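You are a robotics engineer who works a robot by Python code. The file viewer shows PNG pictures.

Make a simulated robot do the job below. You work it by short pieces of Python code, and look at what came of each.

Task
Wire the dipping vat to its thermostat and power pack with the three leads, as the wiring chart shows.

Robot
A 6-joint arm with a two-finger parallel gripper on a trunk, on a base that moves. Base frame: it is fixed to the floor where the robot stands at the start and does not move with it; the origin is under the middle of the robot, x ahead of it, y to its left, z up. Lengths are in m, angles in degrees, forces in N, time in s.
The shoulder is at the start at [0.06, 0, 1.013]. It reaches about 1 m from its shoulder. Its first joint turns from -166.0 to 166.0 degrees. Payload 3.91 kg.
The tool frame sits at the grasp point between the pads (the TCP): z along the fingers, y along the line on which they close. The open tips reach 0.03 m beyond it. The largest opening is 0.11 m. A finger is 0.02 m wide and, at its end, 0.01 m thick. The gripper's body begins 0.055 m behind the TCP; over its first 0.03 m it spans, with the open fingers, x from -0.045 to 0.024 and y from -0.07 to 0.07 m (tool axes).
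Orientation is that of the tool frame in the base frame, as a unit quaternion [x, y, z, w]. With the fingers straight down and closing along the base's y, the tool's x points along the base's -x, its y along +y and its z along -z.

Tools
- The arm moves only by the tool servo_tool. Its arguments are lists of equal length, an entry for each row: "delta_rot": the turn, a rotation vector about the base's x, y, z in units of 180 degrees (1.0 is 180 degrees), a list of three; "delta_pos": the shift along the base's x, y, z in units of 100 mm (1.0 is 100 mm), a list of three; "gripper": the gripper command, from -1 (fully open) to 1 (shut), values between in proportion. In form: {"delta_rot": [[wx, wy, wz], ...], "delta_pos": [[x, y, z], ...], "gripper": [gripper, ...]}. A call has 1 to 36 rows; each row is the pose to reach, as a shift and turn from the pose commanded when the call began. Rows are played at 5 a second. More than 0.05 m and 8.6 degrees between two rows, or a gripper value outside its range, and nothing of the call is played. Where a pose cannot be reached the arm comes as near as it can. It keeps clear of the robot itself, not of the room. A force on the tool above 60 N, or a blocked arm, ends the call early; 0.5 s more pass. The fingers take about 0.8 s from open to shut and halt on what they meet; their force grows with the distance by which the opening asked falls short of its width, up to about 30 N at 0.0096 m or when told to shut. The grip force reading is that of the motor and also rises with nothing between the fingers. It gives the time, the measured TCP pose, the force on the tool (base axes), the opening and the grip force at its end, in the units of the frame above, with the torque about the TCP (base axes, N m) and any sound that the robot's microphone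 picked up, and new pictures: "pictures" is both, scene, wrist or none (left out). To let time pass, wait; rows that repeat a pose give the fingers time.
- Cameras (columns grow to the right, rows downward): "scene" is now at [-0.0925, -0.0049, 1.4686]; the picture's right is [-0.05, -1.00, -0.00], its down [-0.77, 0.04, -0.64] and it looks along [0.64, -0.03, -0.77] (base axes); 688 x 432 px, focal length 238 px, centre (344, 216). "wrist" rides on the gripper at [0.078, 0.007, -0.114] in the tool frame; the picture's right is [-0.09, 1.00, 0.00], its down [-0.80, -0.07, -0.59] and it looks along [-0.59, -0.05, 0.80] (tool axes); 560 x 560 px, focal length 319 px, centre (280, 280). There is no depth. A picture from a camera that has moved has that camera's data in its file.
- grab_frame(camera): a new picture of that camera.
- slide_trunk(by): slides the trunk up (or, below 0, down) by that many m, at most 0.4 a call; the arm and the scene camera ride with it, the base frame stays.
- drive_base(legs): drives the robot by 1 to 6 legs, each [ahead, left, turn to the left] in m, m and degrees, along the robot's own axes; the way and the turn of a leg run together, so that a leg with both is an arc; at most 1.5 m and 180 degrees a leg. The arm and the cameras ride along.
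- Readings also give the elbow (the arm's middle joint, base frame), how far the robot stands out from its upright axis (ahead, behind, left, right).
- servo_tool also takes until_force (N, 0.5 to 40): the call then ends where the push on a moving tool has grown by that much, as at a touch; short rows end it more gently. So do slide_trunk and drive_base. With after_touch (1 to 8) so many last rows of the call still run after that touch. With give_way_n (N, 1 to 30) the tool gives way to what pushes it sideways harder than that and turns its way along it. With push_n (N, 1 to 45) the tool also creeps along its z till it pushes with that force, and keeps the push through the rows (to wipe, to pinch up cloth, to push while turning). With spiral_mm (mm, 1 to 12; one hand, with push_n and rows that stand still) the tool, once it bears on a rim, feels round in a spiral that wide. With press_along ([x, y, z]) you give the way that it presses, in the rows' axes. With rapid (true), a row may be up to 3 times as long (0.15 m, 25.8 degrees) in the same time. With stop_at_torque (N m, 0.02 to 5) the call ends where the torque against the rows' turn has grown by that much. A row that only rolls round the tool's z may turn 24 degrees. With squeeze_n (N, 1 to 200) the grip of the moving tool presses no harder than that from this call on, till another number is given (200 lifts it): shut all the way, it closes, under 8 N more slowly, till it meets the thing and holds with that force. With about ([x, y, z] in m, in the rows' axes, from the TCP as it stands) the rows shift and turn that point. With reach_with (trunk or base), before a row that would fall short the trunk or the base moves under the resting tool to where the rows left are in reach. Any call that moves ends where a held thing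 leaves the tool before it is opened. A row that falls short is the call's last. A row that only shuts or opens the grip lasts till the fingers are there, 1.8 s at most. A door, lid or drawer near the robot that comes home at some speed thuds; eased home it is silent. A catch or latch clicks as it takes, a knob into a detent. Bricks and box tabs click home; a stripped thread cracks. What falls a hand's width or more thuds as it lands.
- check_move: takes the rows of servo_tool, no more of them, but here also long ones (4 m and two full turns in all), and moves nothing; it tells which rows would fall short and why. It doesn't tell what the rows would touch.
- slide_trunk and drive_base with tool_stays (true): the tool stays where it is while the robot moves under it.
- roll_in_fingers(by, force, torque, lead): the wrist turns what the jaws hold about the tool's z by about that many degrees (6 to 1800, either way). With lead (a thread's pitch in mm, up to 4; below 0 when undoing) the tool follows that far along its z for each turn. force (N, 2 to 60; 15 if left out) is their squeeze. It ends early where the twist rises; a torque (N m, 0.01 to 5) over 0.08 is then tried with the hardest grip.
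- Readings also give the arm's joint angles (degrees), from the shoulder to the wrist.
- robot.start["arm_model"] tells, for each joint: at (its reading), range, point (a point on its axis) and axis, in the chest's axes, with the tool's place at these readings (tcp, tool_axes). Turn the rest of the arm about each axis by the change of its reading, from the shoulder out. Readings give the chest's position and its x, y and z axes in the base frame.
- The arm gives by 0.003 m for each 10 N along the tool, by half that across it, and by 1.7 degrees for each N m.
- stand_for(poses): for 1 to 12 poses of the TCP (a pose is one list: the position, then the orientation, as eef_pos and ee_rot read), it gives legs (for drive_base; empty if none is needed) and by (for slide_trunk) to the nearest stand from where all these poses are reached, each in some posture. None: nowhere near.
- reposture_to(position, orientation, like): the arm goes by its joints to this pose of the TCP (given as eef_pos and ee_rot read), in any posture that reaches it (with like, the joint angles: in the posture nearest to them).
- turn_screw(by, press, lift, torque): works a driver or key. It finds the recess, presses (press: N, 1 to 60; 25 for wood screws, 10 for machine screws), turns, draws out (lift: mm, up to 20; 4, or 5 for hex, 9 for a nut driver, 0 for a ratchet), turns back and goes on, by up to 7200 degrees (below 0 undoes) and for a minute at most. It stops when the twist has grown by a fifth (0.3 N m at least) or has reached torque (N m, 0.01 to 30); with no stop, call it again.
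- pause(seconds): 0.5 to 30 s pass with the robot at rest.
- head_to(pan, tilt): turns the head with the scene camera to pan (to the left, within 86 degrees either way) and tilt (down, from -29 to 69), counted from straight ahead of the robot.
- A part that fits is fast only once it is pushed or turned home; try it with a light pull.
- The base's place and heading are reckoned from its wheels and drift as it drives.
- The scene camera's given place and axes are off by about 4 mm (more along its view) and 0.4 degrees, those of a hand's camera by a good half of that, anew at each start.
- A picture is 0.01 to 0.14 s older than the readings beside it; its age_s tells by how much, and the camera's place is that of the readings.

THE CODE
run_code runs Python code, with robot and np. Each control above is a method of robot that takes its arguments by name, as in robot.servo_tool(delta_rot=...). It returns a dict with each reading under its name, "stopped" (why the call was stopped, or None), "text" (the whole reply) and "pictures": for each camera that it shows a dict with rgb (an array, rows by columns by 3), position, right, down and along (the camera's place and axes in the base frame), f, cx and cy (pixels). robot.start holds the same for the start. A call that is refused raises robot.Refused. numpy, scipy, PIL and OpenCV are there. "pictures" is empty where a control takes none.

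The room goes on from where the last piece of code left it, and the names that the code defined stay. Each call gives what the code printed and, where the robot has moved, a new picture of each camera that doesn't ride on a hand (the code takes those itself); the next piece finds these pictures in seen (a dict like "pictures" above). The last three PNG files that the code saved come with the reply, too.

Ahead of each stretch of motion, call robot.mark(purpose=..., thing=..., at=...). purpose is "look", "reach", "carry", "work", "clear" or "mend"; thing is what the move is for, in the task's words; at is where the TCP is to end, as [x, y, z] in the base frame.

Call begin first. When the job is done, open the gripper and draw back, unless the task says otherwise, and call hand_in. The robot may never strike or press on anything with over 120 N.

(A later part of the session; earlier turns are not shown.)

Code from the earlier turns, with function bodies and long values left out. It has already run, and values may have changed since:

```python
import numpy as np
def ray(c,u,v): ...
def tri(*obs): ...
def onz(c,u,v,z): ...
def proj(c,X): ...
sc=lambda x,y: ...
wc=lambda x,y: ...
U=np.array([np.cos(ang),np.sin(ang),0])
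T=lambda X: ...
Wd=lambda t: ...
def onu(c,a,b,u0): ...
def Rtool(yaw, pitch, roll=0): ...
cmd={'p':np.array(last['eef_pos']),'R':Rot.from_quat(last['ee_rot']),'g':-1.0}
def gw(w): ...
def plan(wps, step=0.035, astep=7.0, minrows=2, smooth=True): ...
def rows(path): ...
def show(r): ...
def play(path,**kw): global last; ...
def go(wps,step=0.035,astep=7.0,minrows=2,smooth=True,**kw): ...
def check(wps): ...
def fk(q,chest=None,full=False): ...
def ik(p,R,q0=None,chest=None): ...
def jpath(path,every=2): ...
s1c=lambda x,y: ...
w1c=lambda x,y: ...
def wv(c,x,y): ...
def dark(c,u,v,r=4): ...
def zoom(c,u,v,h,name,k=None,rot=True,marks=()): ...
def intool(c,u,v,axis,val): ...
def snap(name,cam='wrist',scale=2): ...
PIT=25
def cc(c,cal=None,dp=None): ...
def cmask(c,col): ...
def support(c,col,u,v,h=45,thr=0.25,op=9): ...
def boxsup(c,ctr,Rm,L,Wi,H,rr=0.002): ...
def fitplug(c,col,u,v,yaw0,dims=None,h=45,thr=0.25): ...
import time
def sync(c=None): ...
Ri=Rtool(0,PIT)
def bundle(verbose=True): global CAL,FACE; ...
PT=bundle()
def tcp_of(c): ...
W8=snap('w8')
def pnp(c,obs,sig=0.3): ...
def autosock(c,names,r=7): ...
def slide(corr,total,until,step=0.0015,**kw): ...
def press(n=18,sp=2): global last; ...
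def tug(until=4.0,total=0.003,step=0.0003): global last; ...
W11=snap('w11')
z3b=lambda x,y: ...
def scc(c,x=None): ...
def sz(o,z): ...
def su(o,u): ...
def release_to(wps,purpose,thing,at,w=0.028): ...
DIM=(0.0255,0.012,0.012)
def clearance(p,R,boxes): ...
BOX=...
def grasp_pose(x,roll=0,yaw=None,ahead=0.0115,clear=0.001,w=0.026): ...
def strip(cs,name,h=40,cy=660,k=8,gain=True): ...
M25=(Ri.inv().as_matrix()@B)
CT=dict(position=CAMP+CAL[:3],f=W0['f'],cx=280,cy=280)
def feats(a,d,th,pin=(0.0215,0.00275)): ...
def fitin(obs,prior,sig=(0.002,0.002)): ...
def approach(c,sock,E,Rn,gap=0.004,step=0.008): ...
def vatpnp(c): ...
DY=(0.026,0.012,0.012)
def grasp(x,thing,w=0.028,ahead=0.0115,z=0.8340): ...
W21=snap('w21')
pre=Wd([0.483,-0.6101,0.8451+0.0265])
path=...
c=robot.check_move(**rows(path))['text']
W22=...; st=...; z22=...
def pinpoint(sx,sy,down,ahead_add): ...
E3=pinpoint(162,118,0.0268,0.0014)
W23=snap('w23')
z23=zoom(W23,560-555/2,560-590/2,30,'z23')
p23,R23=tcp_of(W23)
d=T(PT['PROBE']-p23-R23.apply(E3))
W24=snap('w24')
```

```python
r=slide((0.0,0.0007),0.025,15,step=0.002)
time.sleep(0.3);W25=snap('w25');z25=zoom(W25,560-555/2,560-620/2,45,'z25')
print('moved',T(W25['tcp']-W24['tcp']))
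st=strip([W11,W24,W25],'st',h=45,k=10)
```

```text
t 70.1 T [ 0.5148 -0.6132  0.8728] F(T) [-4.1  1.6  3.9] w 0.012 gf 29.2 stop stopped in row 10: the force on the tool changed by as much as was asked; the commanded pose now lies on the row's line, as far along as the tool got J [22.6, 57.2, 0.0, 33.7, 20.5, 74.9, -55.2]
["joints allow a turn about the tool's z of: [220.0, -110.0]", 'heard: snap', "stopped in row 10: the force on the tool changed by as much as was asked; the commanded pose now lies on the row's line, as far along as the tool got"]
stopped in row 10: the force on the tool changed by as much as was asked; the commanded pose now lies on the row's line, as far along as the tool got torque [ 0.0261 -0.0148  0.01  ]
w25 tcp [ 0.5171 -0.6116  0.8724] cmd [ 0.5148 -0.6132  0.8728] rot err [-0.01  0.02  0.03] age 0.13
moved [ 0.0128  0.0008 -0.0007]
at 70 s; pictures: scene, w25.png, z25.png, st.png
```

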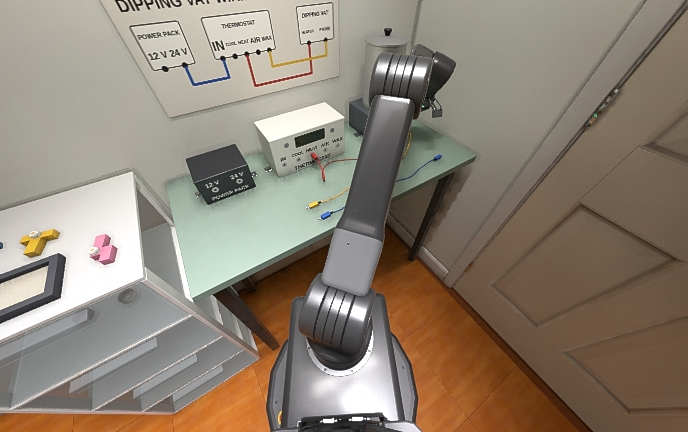

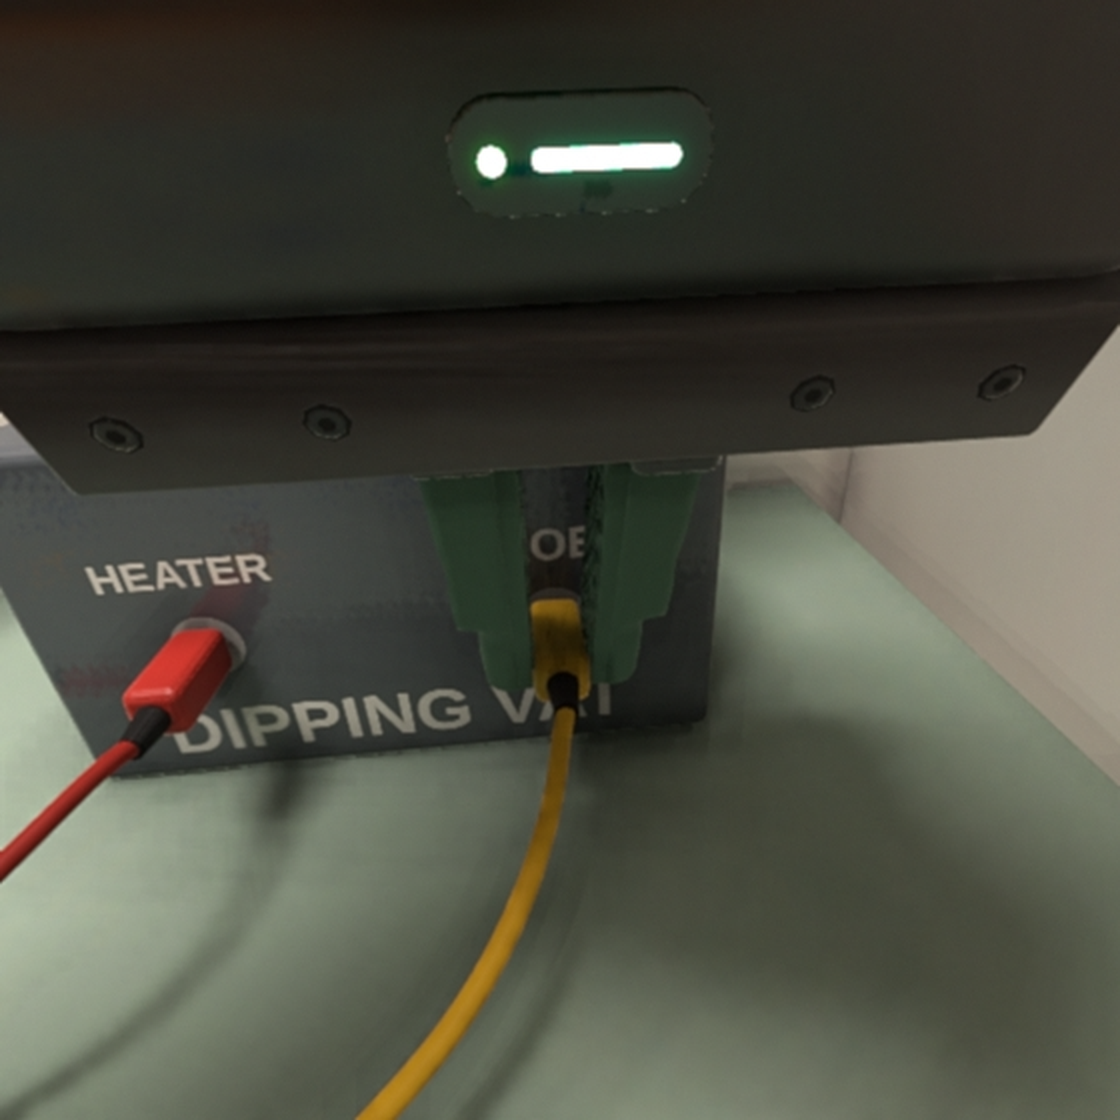

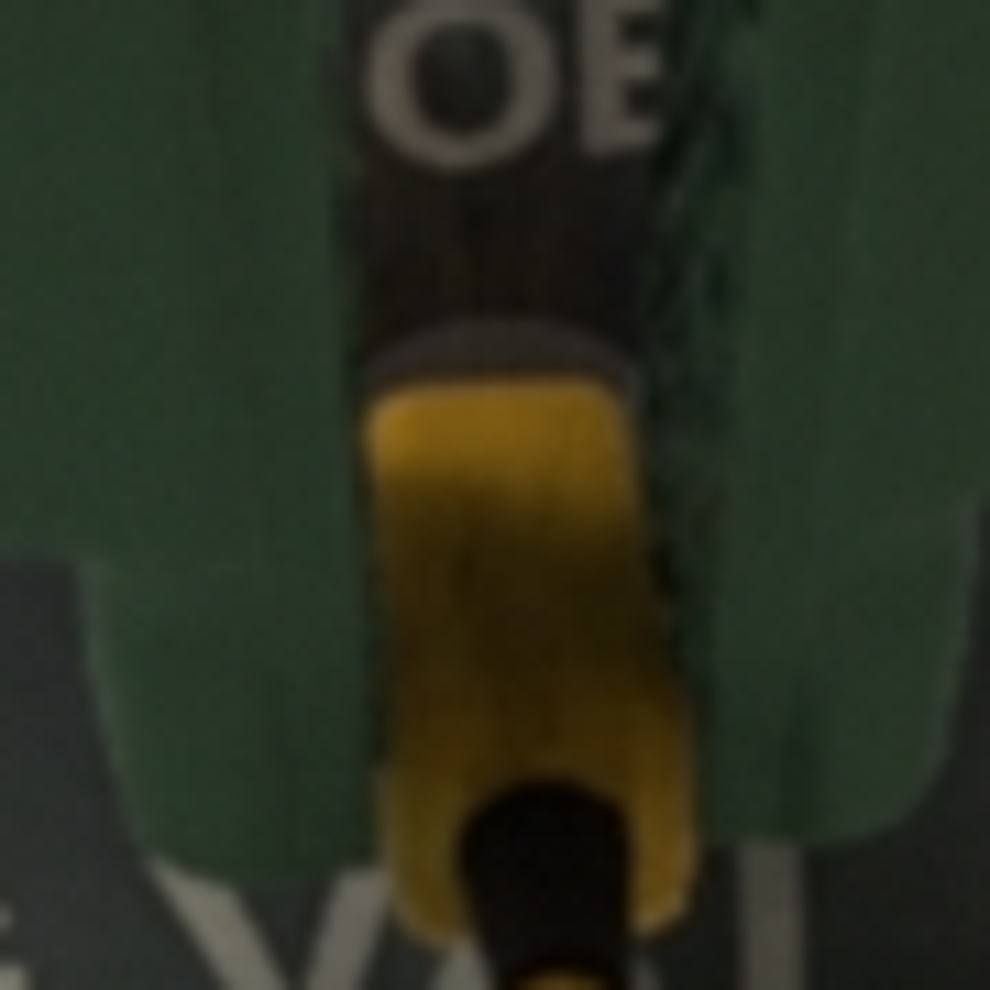

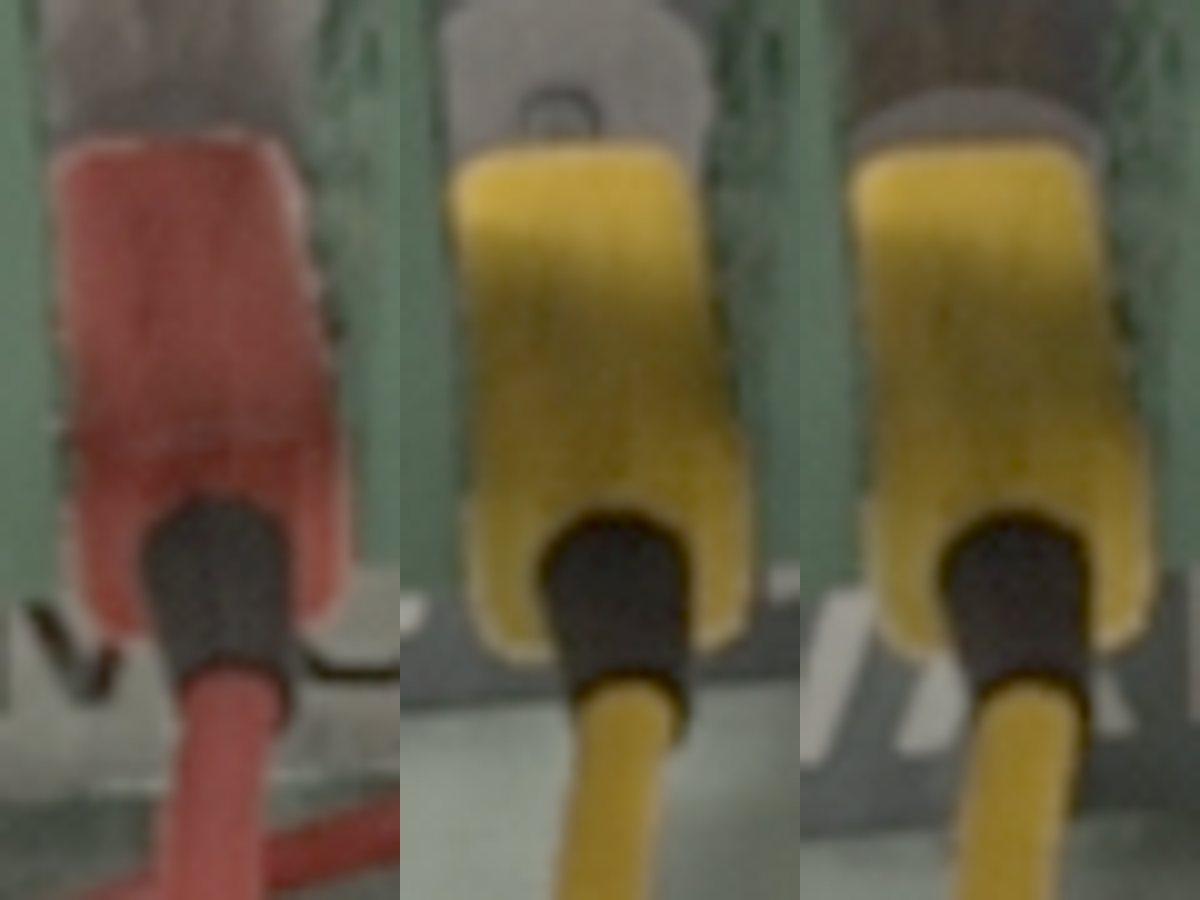

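```python
robot.mark(purpose='work',thing='yellow lead, light pull on the plug in PROBE',at=(W25['tcp']-U*0.001).tolist())
r=tug(6.5,0.005,0.0005)
time.sleep(0.2);W26=snap('w26');st=strip([W25,W26],'st',h=45,k=10)
S6=robot.grab_frame(camera='scene')['pictures']['scene']
z6s=zoom(S6,325,190,50,'s6',rot=False)
```

```text
t 72.4 T [ 0.5154 -0.6113  0.8726] F(T) [ 0.5 -0.4  1.1] w 0.012 gf 30.5 stop stopped in row 9: the force on the tool changed by as much as was asked; the commanded pose now lies on the row's line, as far along as the tool got J [22.6, 56.4, 0.0, 35.3, 20.8, 73.0, -55.7]
["joints allow a turn about the tool's z of: [220.0, -110.0]", "stopped in row 9: the force on the tool changed by as much as was asked; the commanded pose now lies on the row's line, as far along as the tool got"]
w26 tcp [ 0.5163 -0.6111  0.8735] cmd [ 0.5148 -0.6132  0.8728] rot err [-0.84 -0.69 -0.34] age 0.132
at 72 s; pictures: scene, w26.png, st.png, s6.png
```

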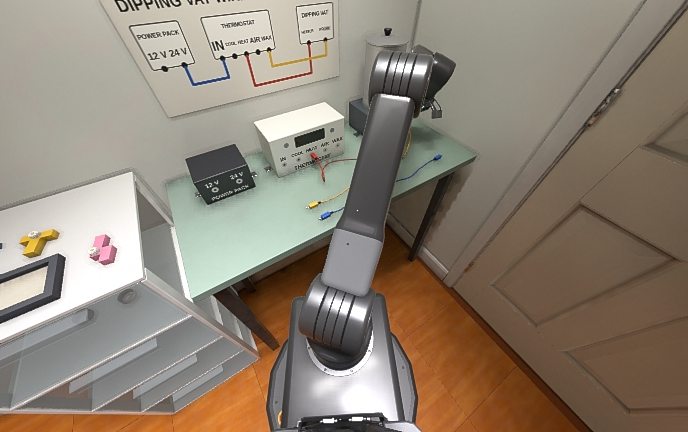

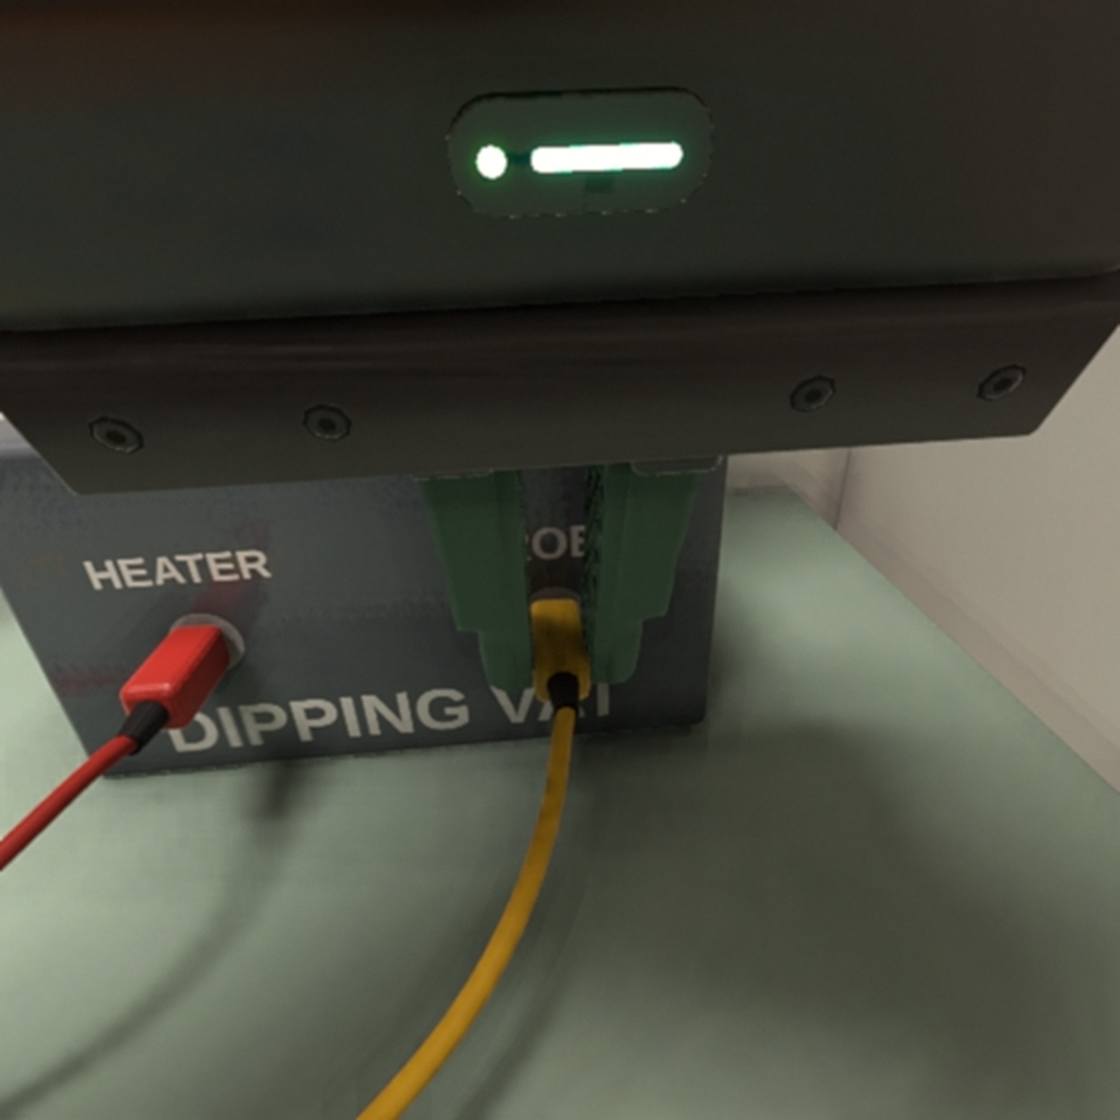

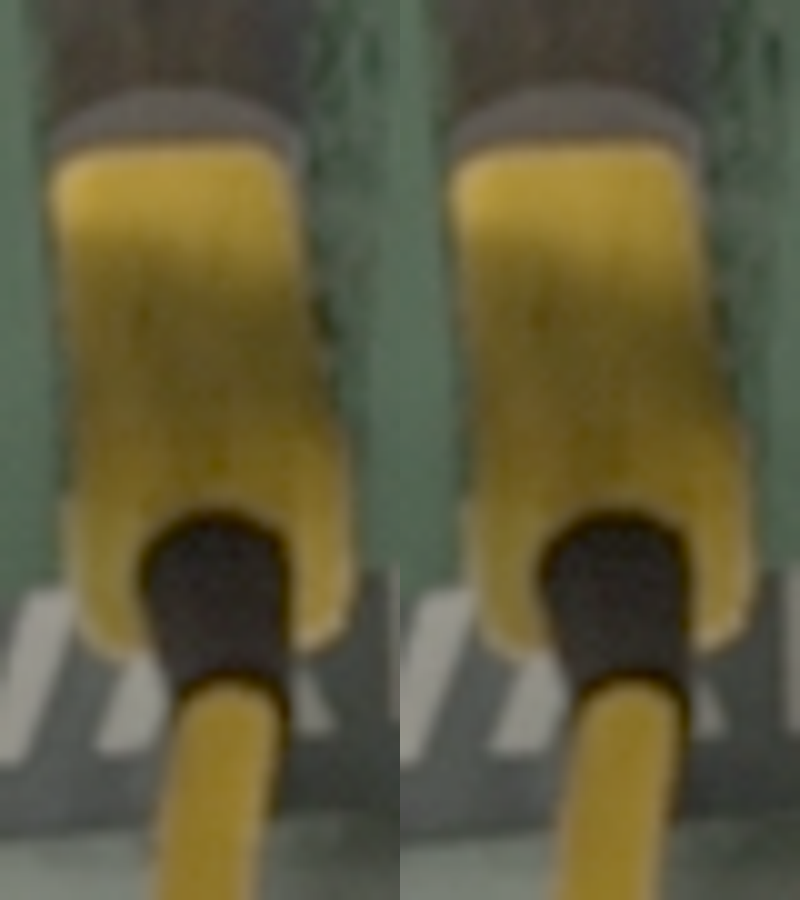

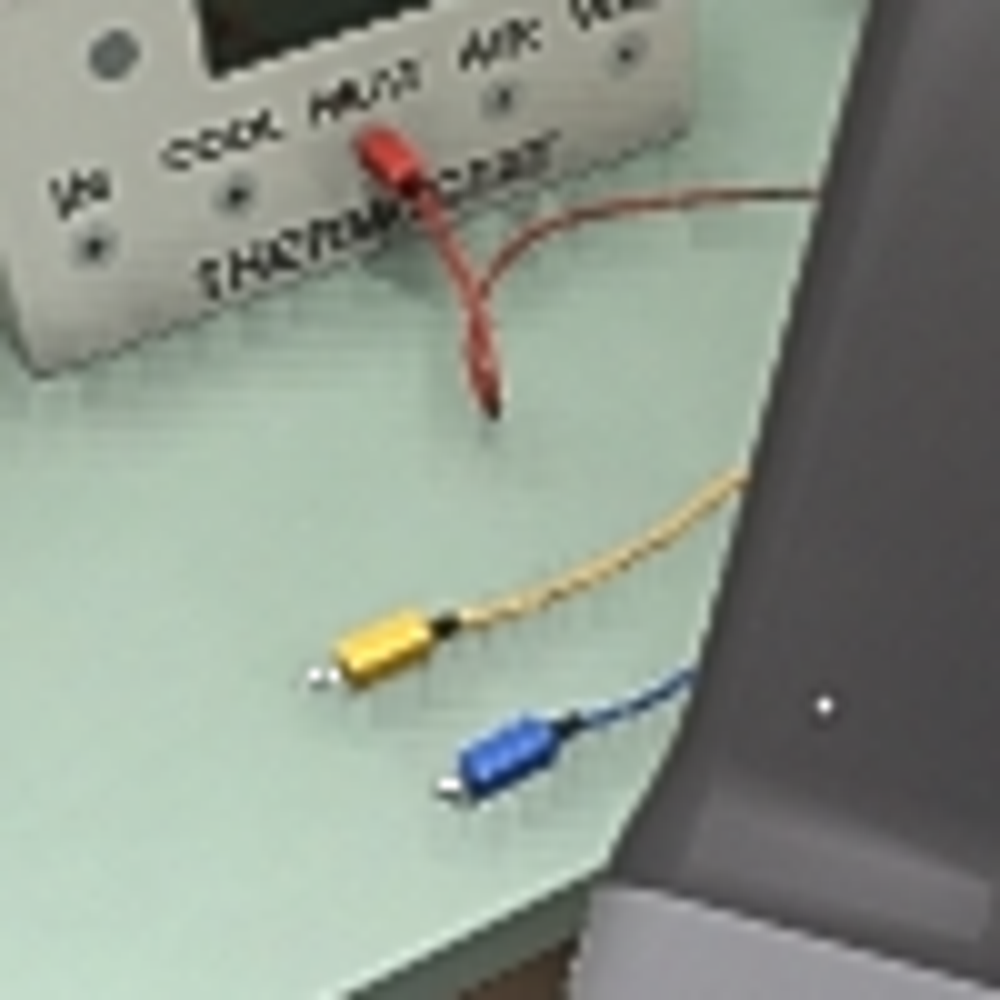

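```python
yl=sz(z6s(385,647),0.809);ys=sz(z6s(460,622),0.809);yt=sz(z6s(305,682),0.809)
yaw=np.degrees(np.arctan2(*(yt-ys)[[1,0]]));print(yl,yaw,'blue',sz(z6s(510,757),0.809),sz(z6s(437,790),0.809),sz(z6s(582,721),0.809),'loop',sz(z6s(492,415),0.82))
cmd.update(p=W26['tcp']+Wd([-0.0015,-0.001,-0.001]),R=Ri)
Rg=Rtool(yaw,PIT);d=np.array([np.cos(np.radians(yaw)),np.sin(np.radians(yaw)),0])
tp=yl-d*0.018;tp[2]=0.872
release_to([(Wd([0.44,-0.50,0.93]),Rtool(18,PIT),gw(0.028)),(Wd([0.375,-0.22,0.915]),Rtool(yaw-8,PIT),gw(0.028)),(Wd(tp),Rg,gw(0.028))],'reach',('yellow lead, plug in PROBE','yellow lead, left plug'),Wd([*(yl-d*0.0115)[:2],0.834]))
time.sleep(0.3);W27=snap('w27')
x=fitplug(W27,'yellow',*proj(cc(W27),Wd([yl[0],yl[1],0.812])),yaw,dims=DY)
```

```text
[ 0.3696 -0.1362  0.809 ] 86.22061554528649 blue [ 0.3131 -0.1463  0.809 ] [ 0.3136 -0.1232  0.809 ] [ 0.3138 -0.1703  0.809 ] loop [ 0.4297 -0.2068  0.82  ]
every row is in reach 20
1 [ 0.515 -0.612  0.873] [ 23.  57.   0.  35.  20.  73. -56.] 0.0
5 [ 0.471 -0.56   0.918] [ 24.  47.   0.  46.  23.  76. -65.] 0.0
9 [ 0.428 -0.448  0.927] [ 21.  35.   0.  65.  25.  78. -85.] 0.0
13 [ 0.4   -0.328  0.921] [  15.   26.    0.   79.   25.   80. -104.] 0.0
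17 [ 0.374 -0.21   0.909] [   3.   18.    0.   92.   23.   81. -118.] 0.0
20 [ 0.368 -0.154  0.872] [  -4.   18.    0.   99.   24.   74. -120.] 0.0
t 73.2 T [ 0.5148 -0.6131  0.8728] F(T) [-1.2 -0.6  0. ] w 0.0278 gf 0.1 stop None J [22.7, 56.8, 0.0, 34.6, 20.5, 73.9, -55.4]
['mean force: [0.25, 0.33, 0.38]', "joints allow a turn about the tool's z of: [220.0, -110.0]"]
t 78.1 T [ 0.3685 -0.1544  0.8723] F(T) [-0.3 -0.5  0.5] w 0.0278 gf 0.0 stop None J [-4.3, 17.8, 0.0, 98.9, 24.2, 74.6, -120.3]
["joints allow a turn about the tool's z of: [290.0, -50.0]"]
w27 tcp [ 0.3683 -0.153   0.8714] cmd [ 0.3684 -0.1541  0.872 ] rot err [0.23 0.12 0.01] age 0.113
yellow [ 0.3695 -0.141  88.956 ] rms 0.59
at 78 s; pictures: scene, w27.png
```

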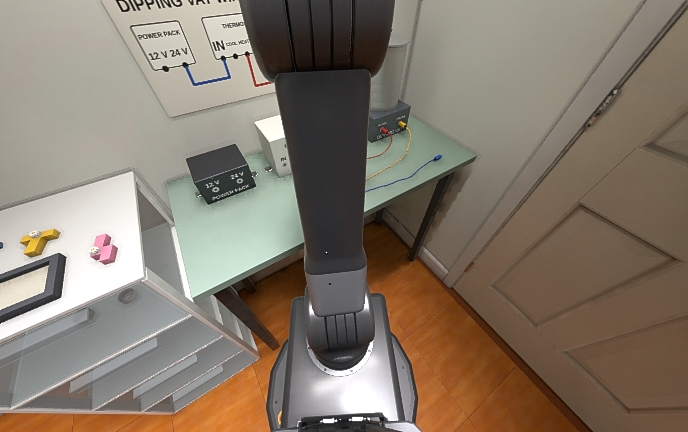

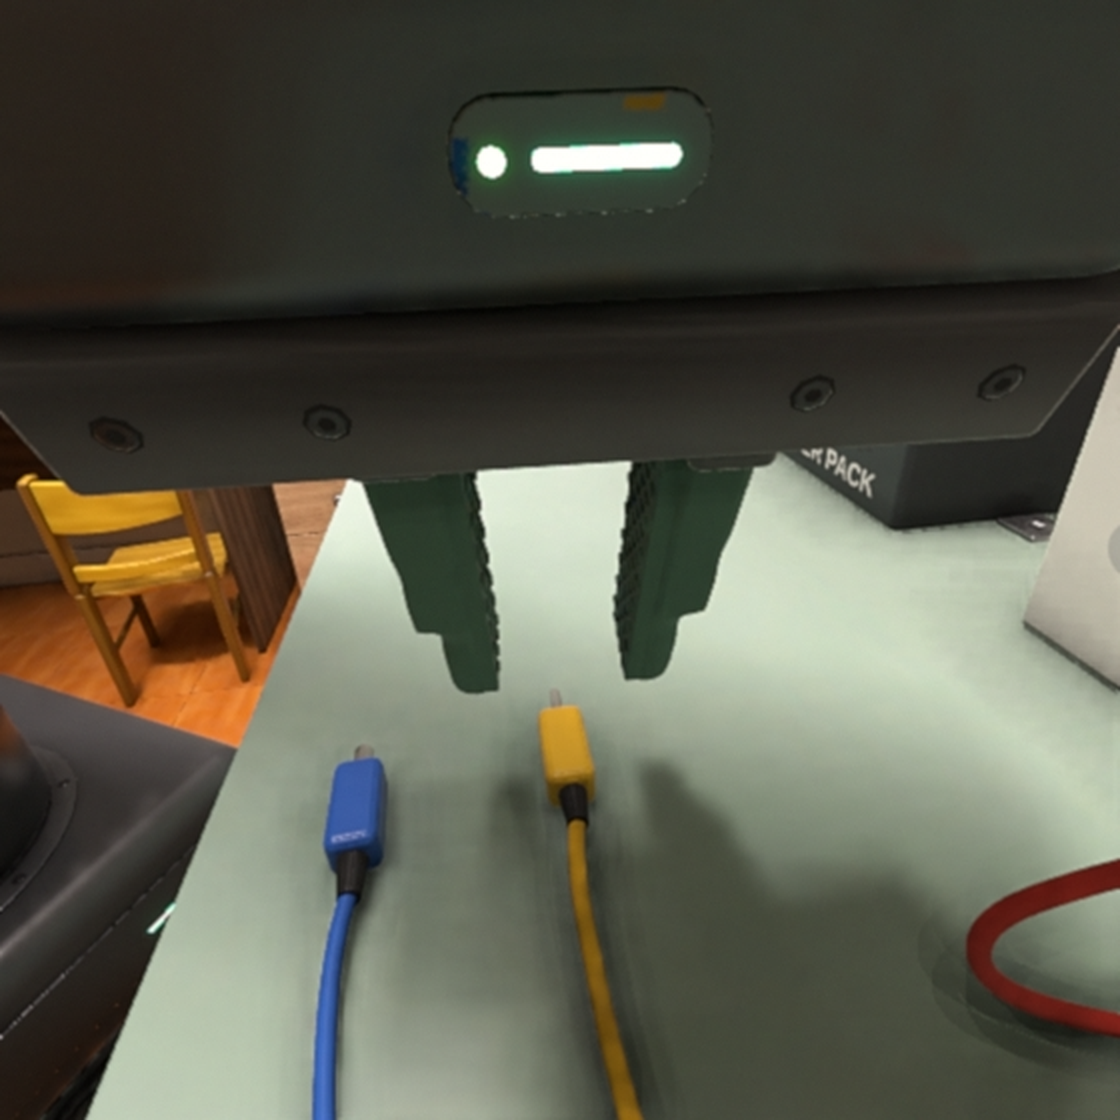

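```python
pnp(W27,[(PT['tfl'],wv(W27,1024,623)[1:])],sig=0.8)
x=fitplug(W27,'yellow',*proj(cc(W27),Wd([yl[0],yl[1]-0.004,0.812])),yaw,dims=DY)
xb=fitplug(W27,'blue',*wv(W27,355,805)[1:],90,dims=DIM)
off_=T(cmd['p']-tcp_of(W27)[0]);print('cmd-actual',off_)
x[1]+=0.5*off_[1]+0.0005
grasp(x,'yellow lead, left plug',z=0.8338)
time.sleep(0.2);W28=snap('w28');st=strip([W21,W28],'st',h=45,k=10)
```

```text
pnp [ 0.3677 -0.1512  0.8735] dp [-0.613   1.8257  2.0129] [ 0.0755 -0.0752  0.1338] res [0.2 0.9]
yellow [ 0.3691 -0.1372 89.1015] rms 0.26
blue [ 0.3146 -0.1472 93.4478] rms 0.94
cmd-actual [ 0.0007 -0.003  -0.0015]
grasp [ 0.3689 -0.1497  0.8338] [0.1625 0.1158 0.2868]
t 80.1 T [ 0.367  -0.1497  0.8316] F(T) [-0.3 -0.9 -0.8] w 0.0278 gf 0.1 stop None J [-5.1, 21.7, 0.0, 101.6, 24.6, 69.2, -125.1]
["joints allow a turn about the tool's z of: [290.0, -40.0]"]
t 80.9 T [ 0.367  -0.1497  0.8318] F(T) [-0.3 -0.3  1.6] w 0.012 gf 29.5 stop None J [-5.1, 21.7, 0.0, 101.5, 24.6, 69.3, -125.0]
['mean force: [-0.33, 0.3, 0.29]', "joints allow a turn about the tool's z of: [290.0, -40.0]"]
w28 tcp [ 0.3679 -0.1489  0.8338] cmd [ 0.3689 -0.1497  0.8338] rot err [ 0.17 -0.09  0.15] age 0.103
at 81 s; pictures: scene, w28.png, st.png
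```

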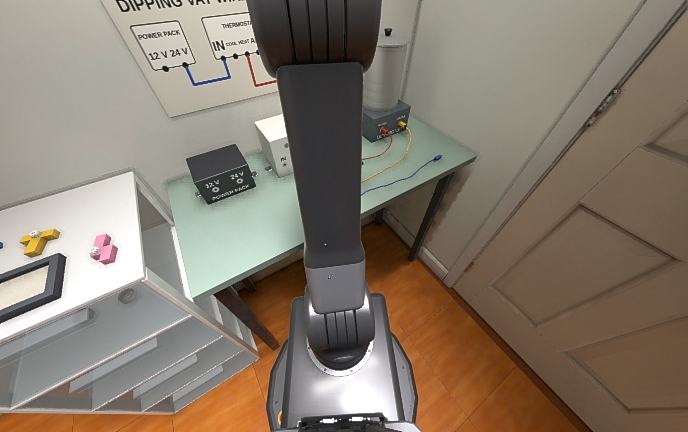

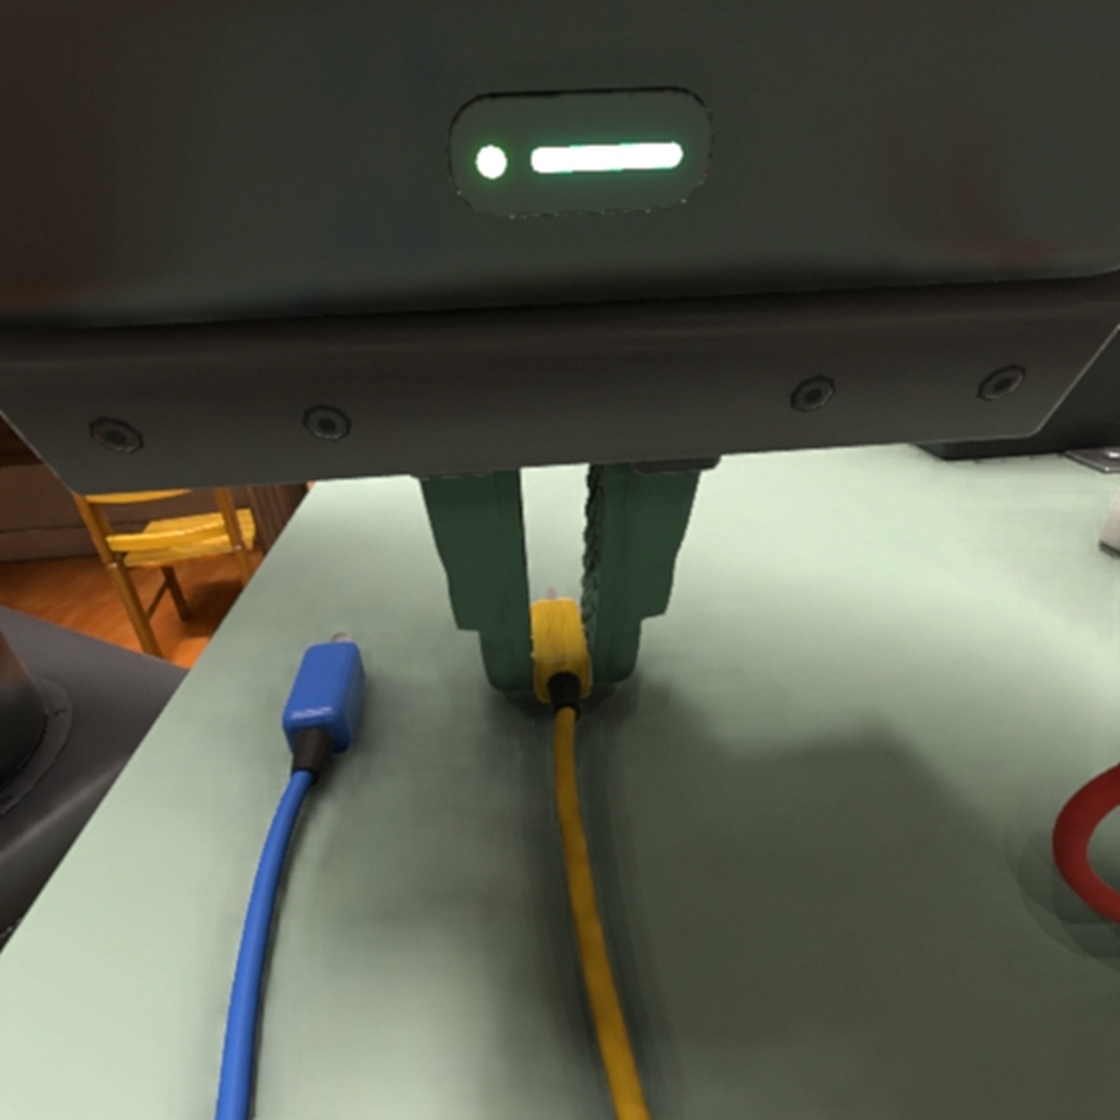

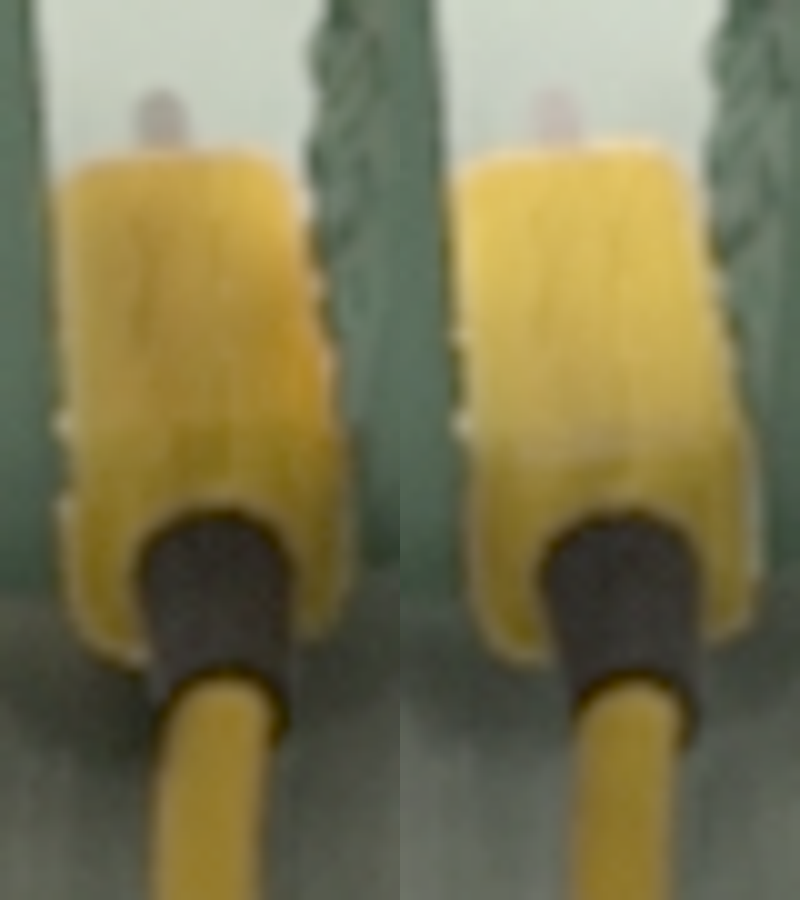

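```python
pre=Wd([0.481,T(PT['WAX'])[1],0.8451+0.0268])
path=plan([(cmd['p']+Wd([0.003,-0.004,0.035]),Rtool(85,PIT),1),(Wd([0.40,-0.20,0.907]),Rtool(45,PIT),1),(Wd([0.44,-0.295,0.897]),Rtool(8,PIT),1),(Wd([0.464,-0.324,0.875]),Ri,1),(pre,Ri,1)],step=0.024,astep=7)
c=robot.check_move(**rows(path))['text'];print(c,len(path),np.min([clearance(a,b,BOX) for a,b,_ in path],0));jpath(path,5)
if c.startswith('every'):
    robot.mark(purpose='carry',thing='yellow lead, plug to thermostat WAX',at=pre.tolist())
    play(path);time.sleep(0.3);W29=snap('w29');z29=zoom(W29,560-560/2,560-620/2,50,'z29');st=strip([W22,W28,W29],'st',h=45,k=10)
```

```text
every row is in reach 18 [0.1642 0.0447 0.1105]
1 [ 0.37  -0.151  0.843] [  -5.   21.    0.  101.   25.   70. -123.] 0.0
6 [ 0.388 -0.18   0.891] [  -1.   16.    0.   97.   27.   69. -101.] 0.0
11 [ 0.416 -0.239  0.903] [  3.  16.   0.  95.  26.  60. -74.] 0.0
16 [ 0.459 -0.318  0.88 ] [  5.  24.   0.  90.  20.  47. -47.] 0.0
18 [ 0.481 -0.326  0.872] [  4.  27.   0.  87.  19.  46. -44.] 0.0
t 85.1 T [ 0.4805 -0.3283  0.8689] F(T) [ 0.2 -0.1  0.1] w 0.012 gf 29.9 stop None J [3.9, 27.0, 0.0, 87.4, 19.0, 46.0, -44.4]
["joints allow a turn about the tool's z of: [210.0, -120.0]"]
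w29 tcp [ 0.4811 -0.3274  0.8705] cmd [ 0.481  -0.3259  0.8719] rot err [0.06 0.04 0.07] age 0.123
at 85 s; pictures: scene, w29.png, z29.png, st.png
```

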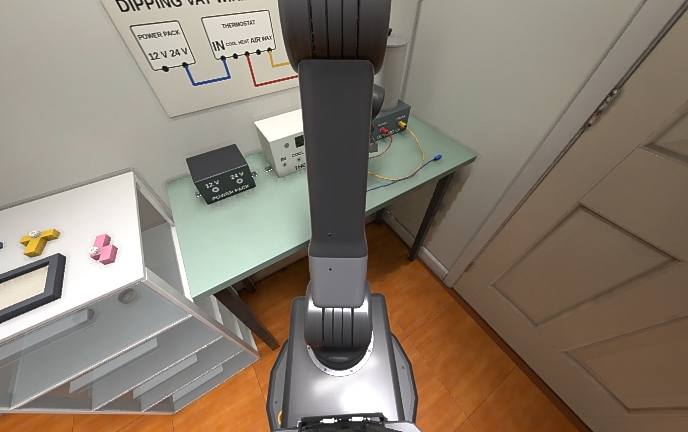

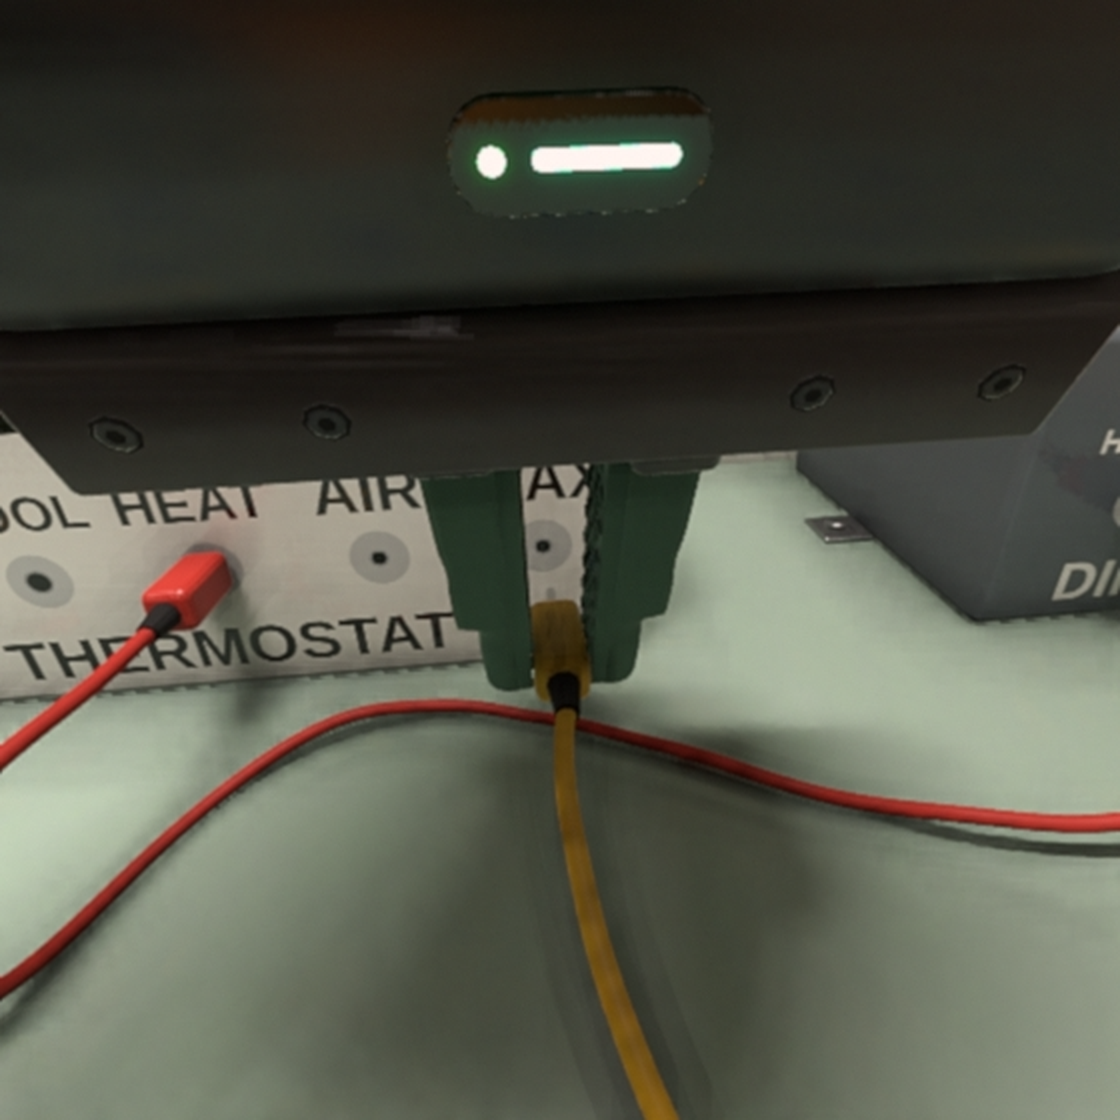

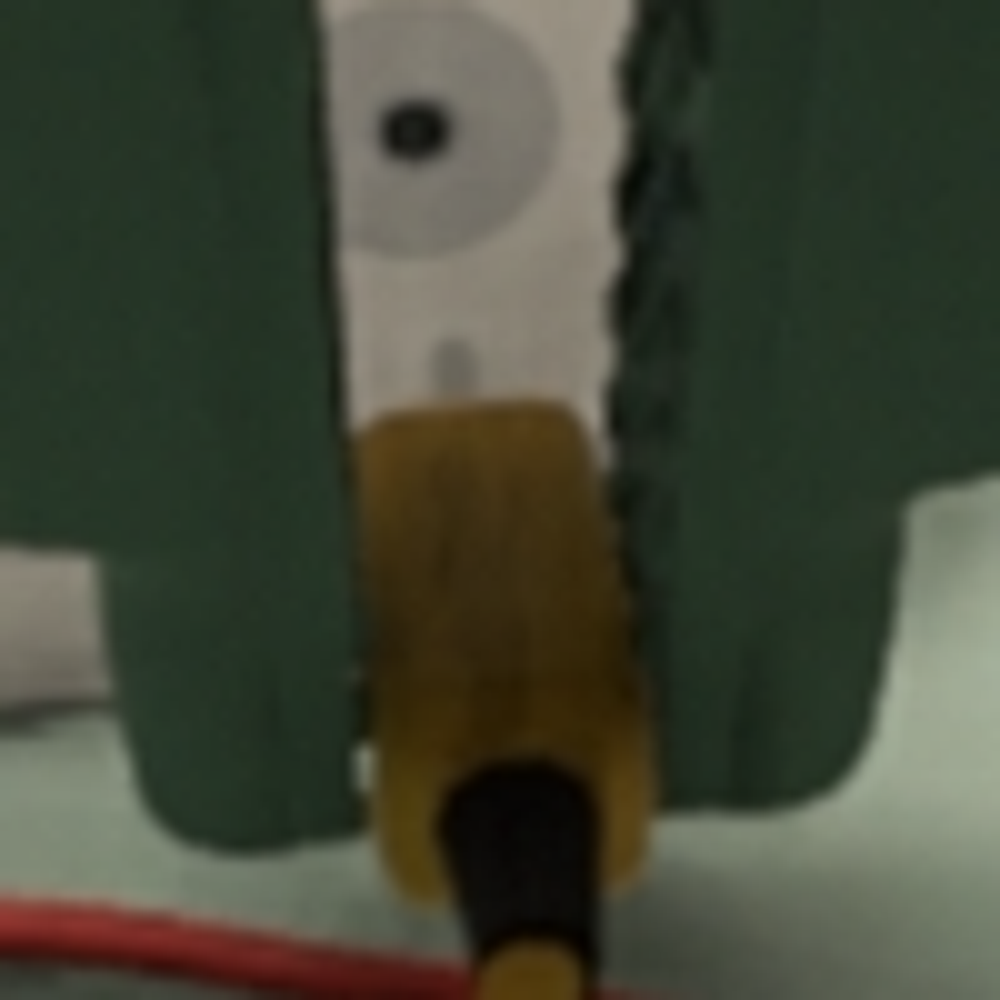

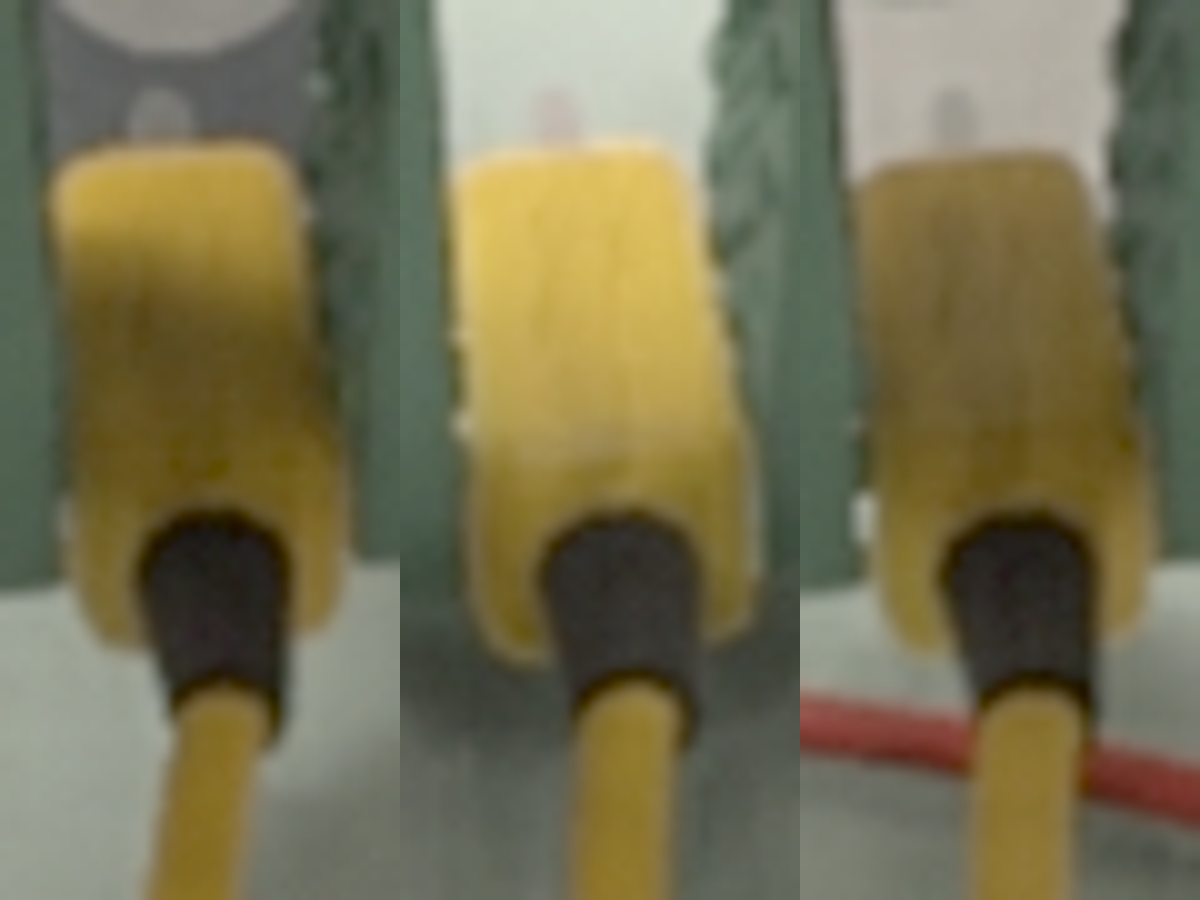

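```python
E4=pinpoint(155,118,0.0263,0.0014)
pnp(W29,autosock(W29,['COOL','AIR'],r=6)+[(PT['WAX'],z29(415,129)[1:])])
robot.mark(purpose='work',thing='yellow lead, push plug into WAX',at=(PT['WAX']+U*0.014-Ri.apply(E4)).tolist())
approach(W29,'WAX',E4,Ri,gap=0.0045)
time.sleep(0.3);W30=snap('w30');z30=zoom(W30,560-555/2,560-590/2,30,'z30')
```

```text
E (ahead,left,up) [ 0.039   0.0001 -0.0263]
pnp [ 0.482  -0.3268  0.8694] dp [ 0.9805  0.5784 -1.1441] [-0.0358  0.0141 -0.0653] res [-0.1 -0.   0.   0.1  0.1 -0.1]
move [0.0176 0.0009 0.0021]
turn [-0.0228 -0.0578 -0.0074]
t 86.8 T [ 0.4993 -0.3272  0.8717] F(T) [-0.2  0.1 -0.5] w 0.012 gf 29.7 stop None J [2.4, 28.2, 0.0, 85.0, 18.1, 46.6, -42.2]
["joints allow a turn about the tool's z of: [210.0, -130.0]"]
w30 tcp [ 0.4995 -0.3262  0.873 ] cmd [ 0.4986 -0.325   0.874 ] rot err [0.08 0.01 0.23] age 0.117
at 87 s; pictures: scene, w30.png, z30.png
```

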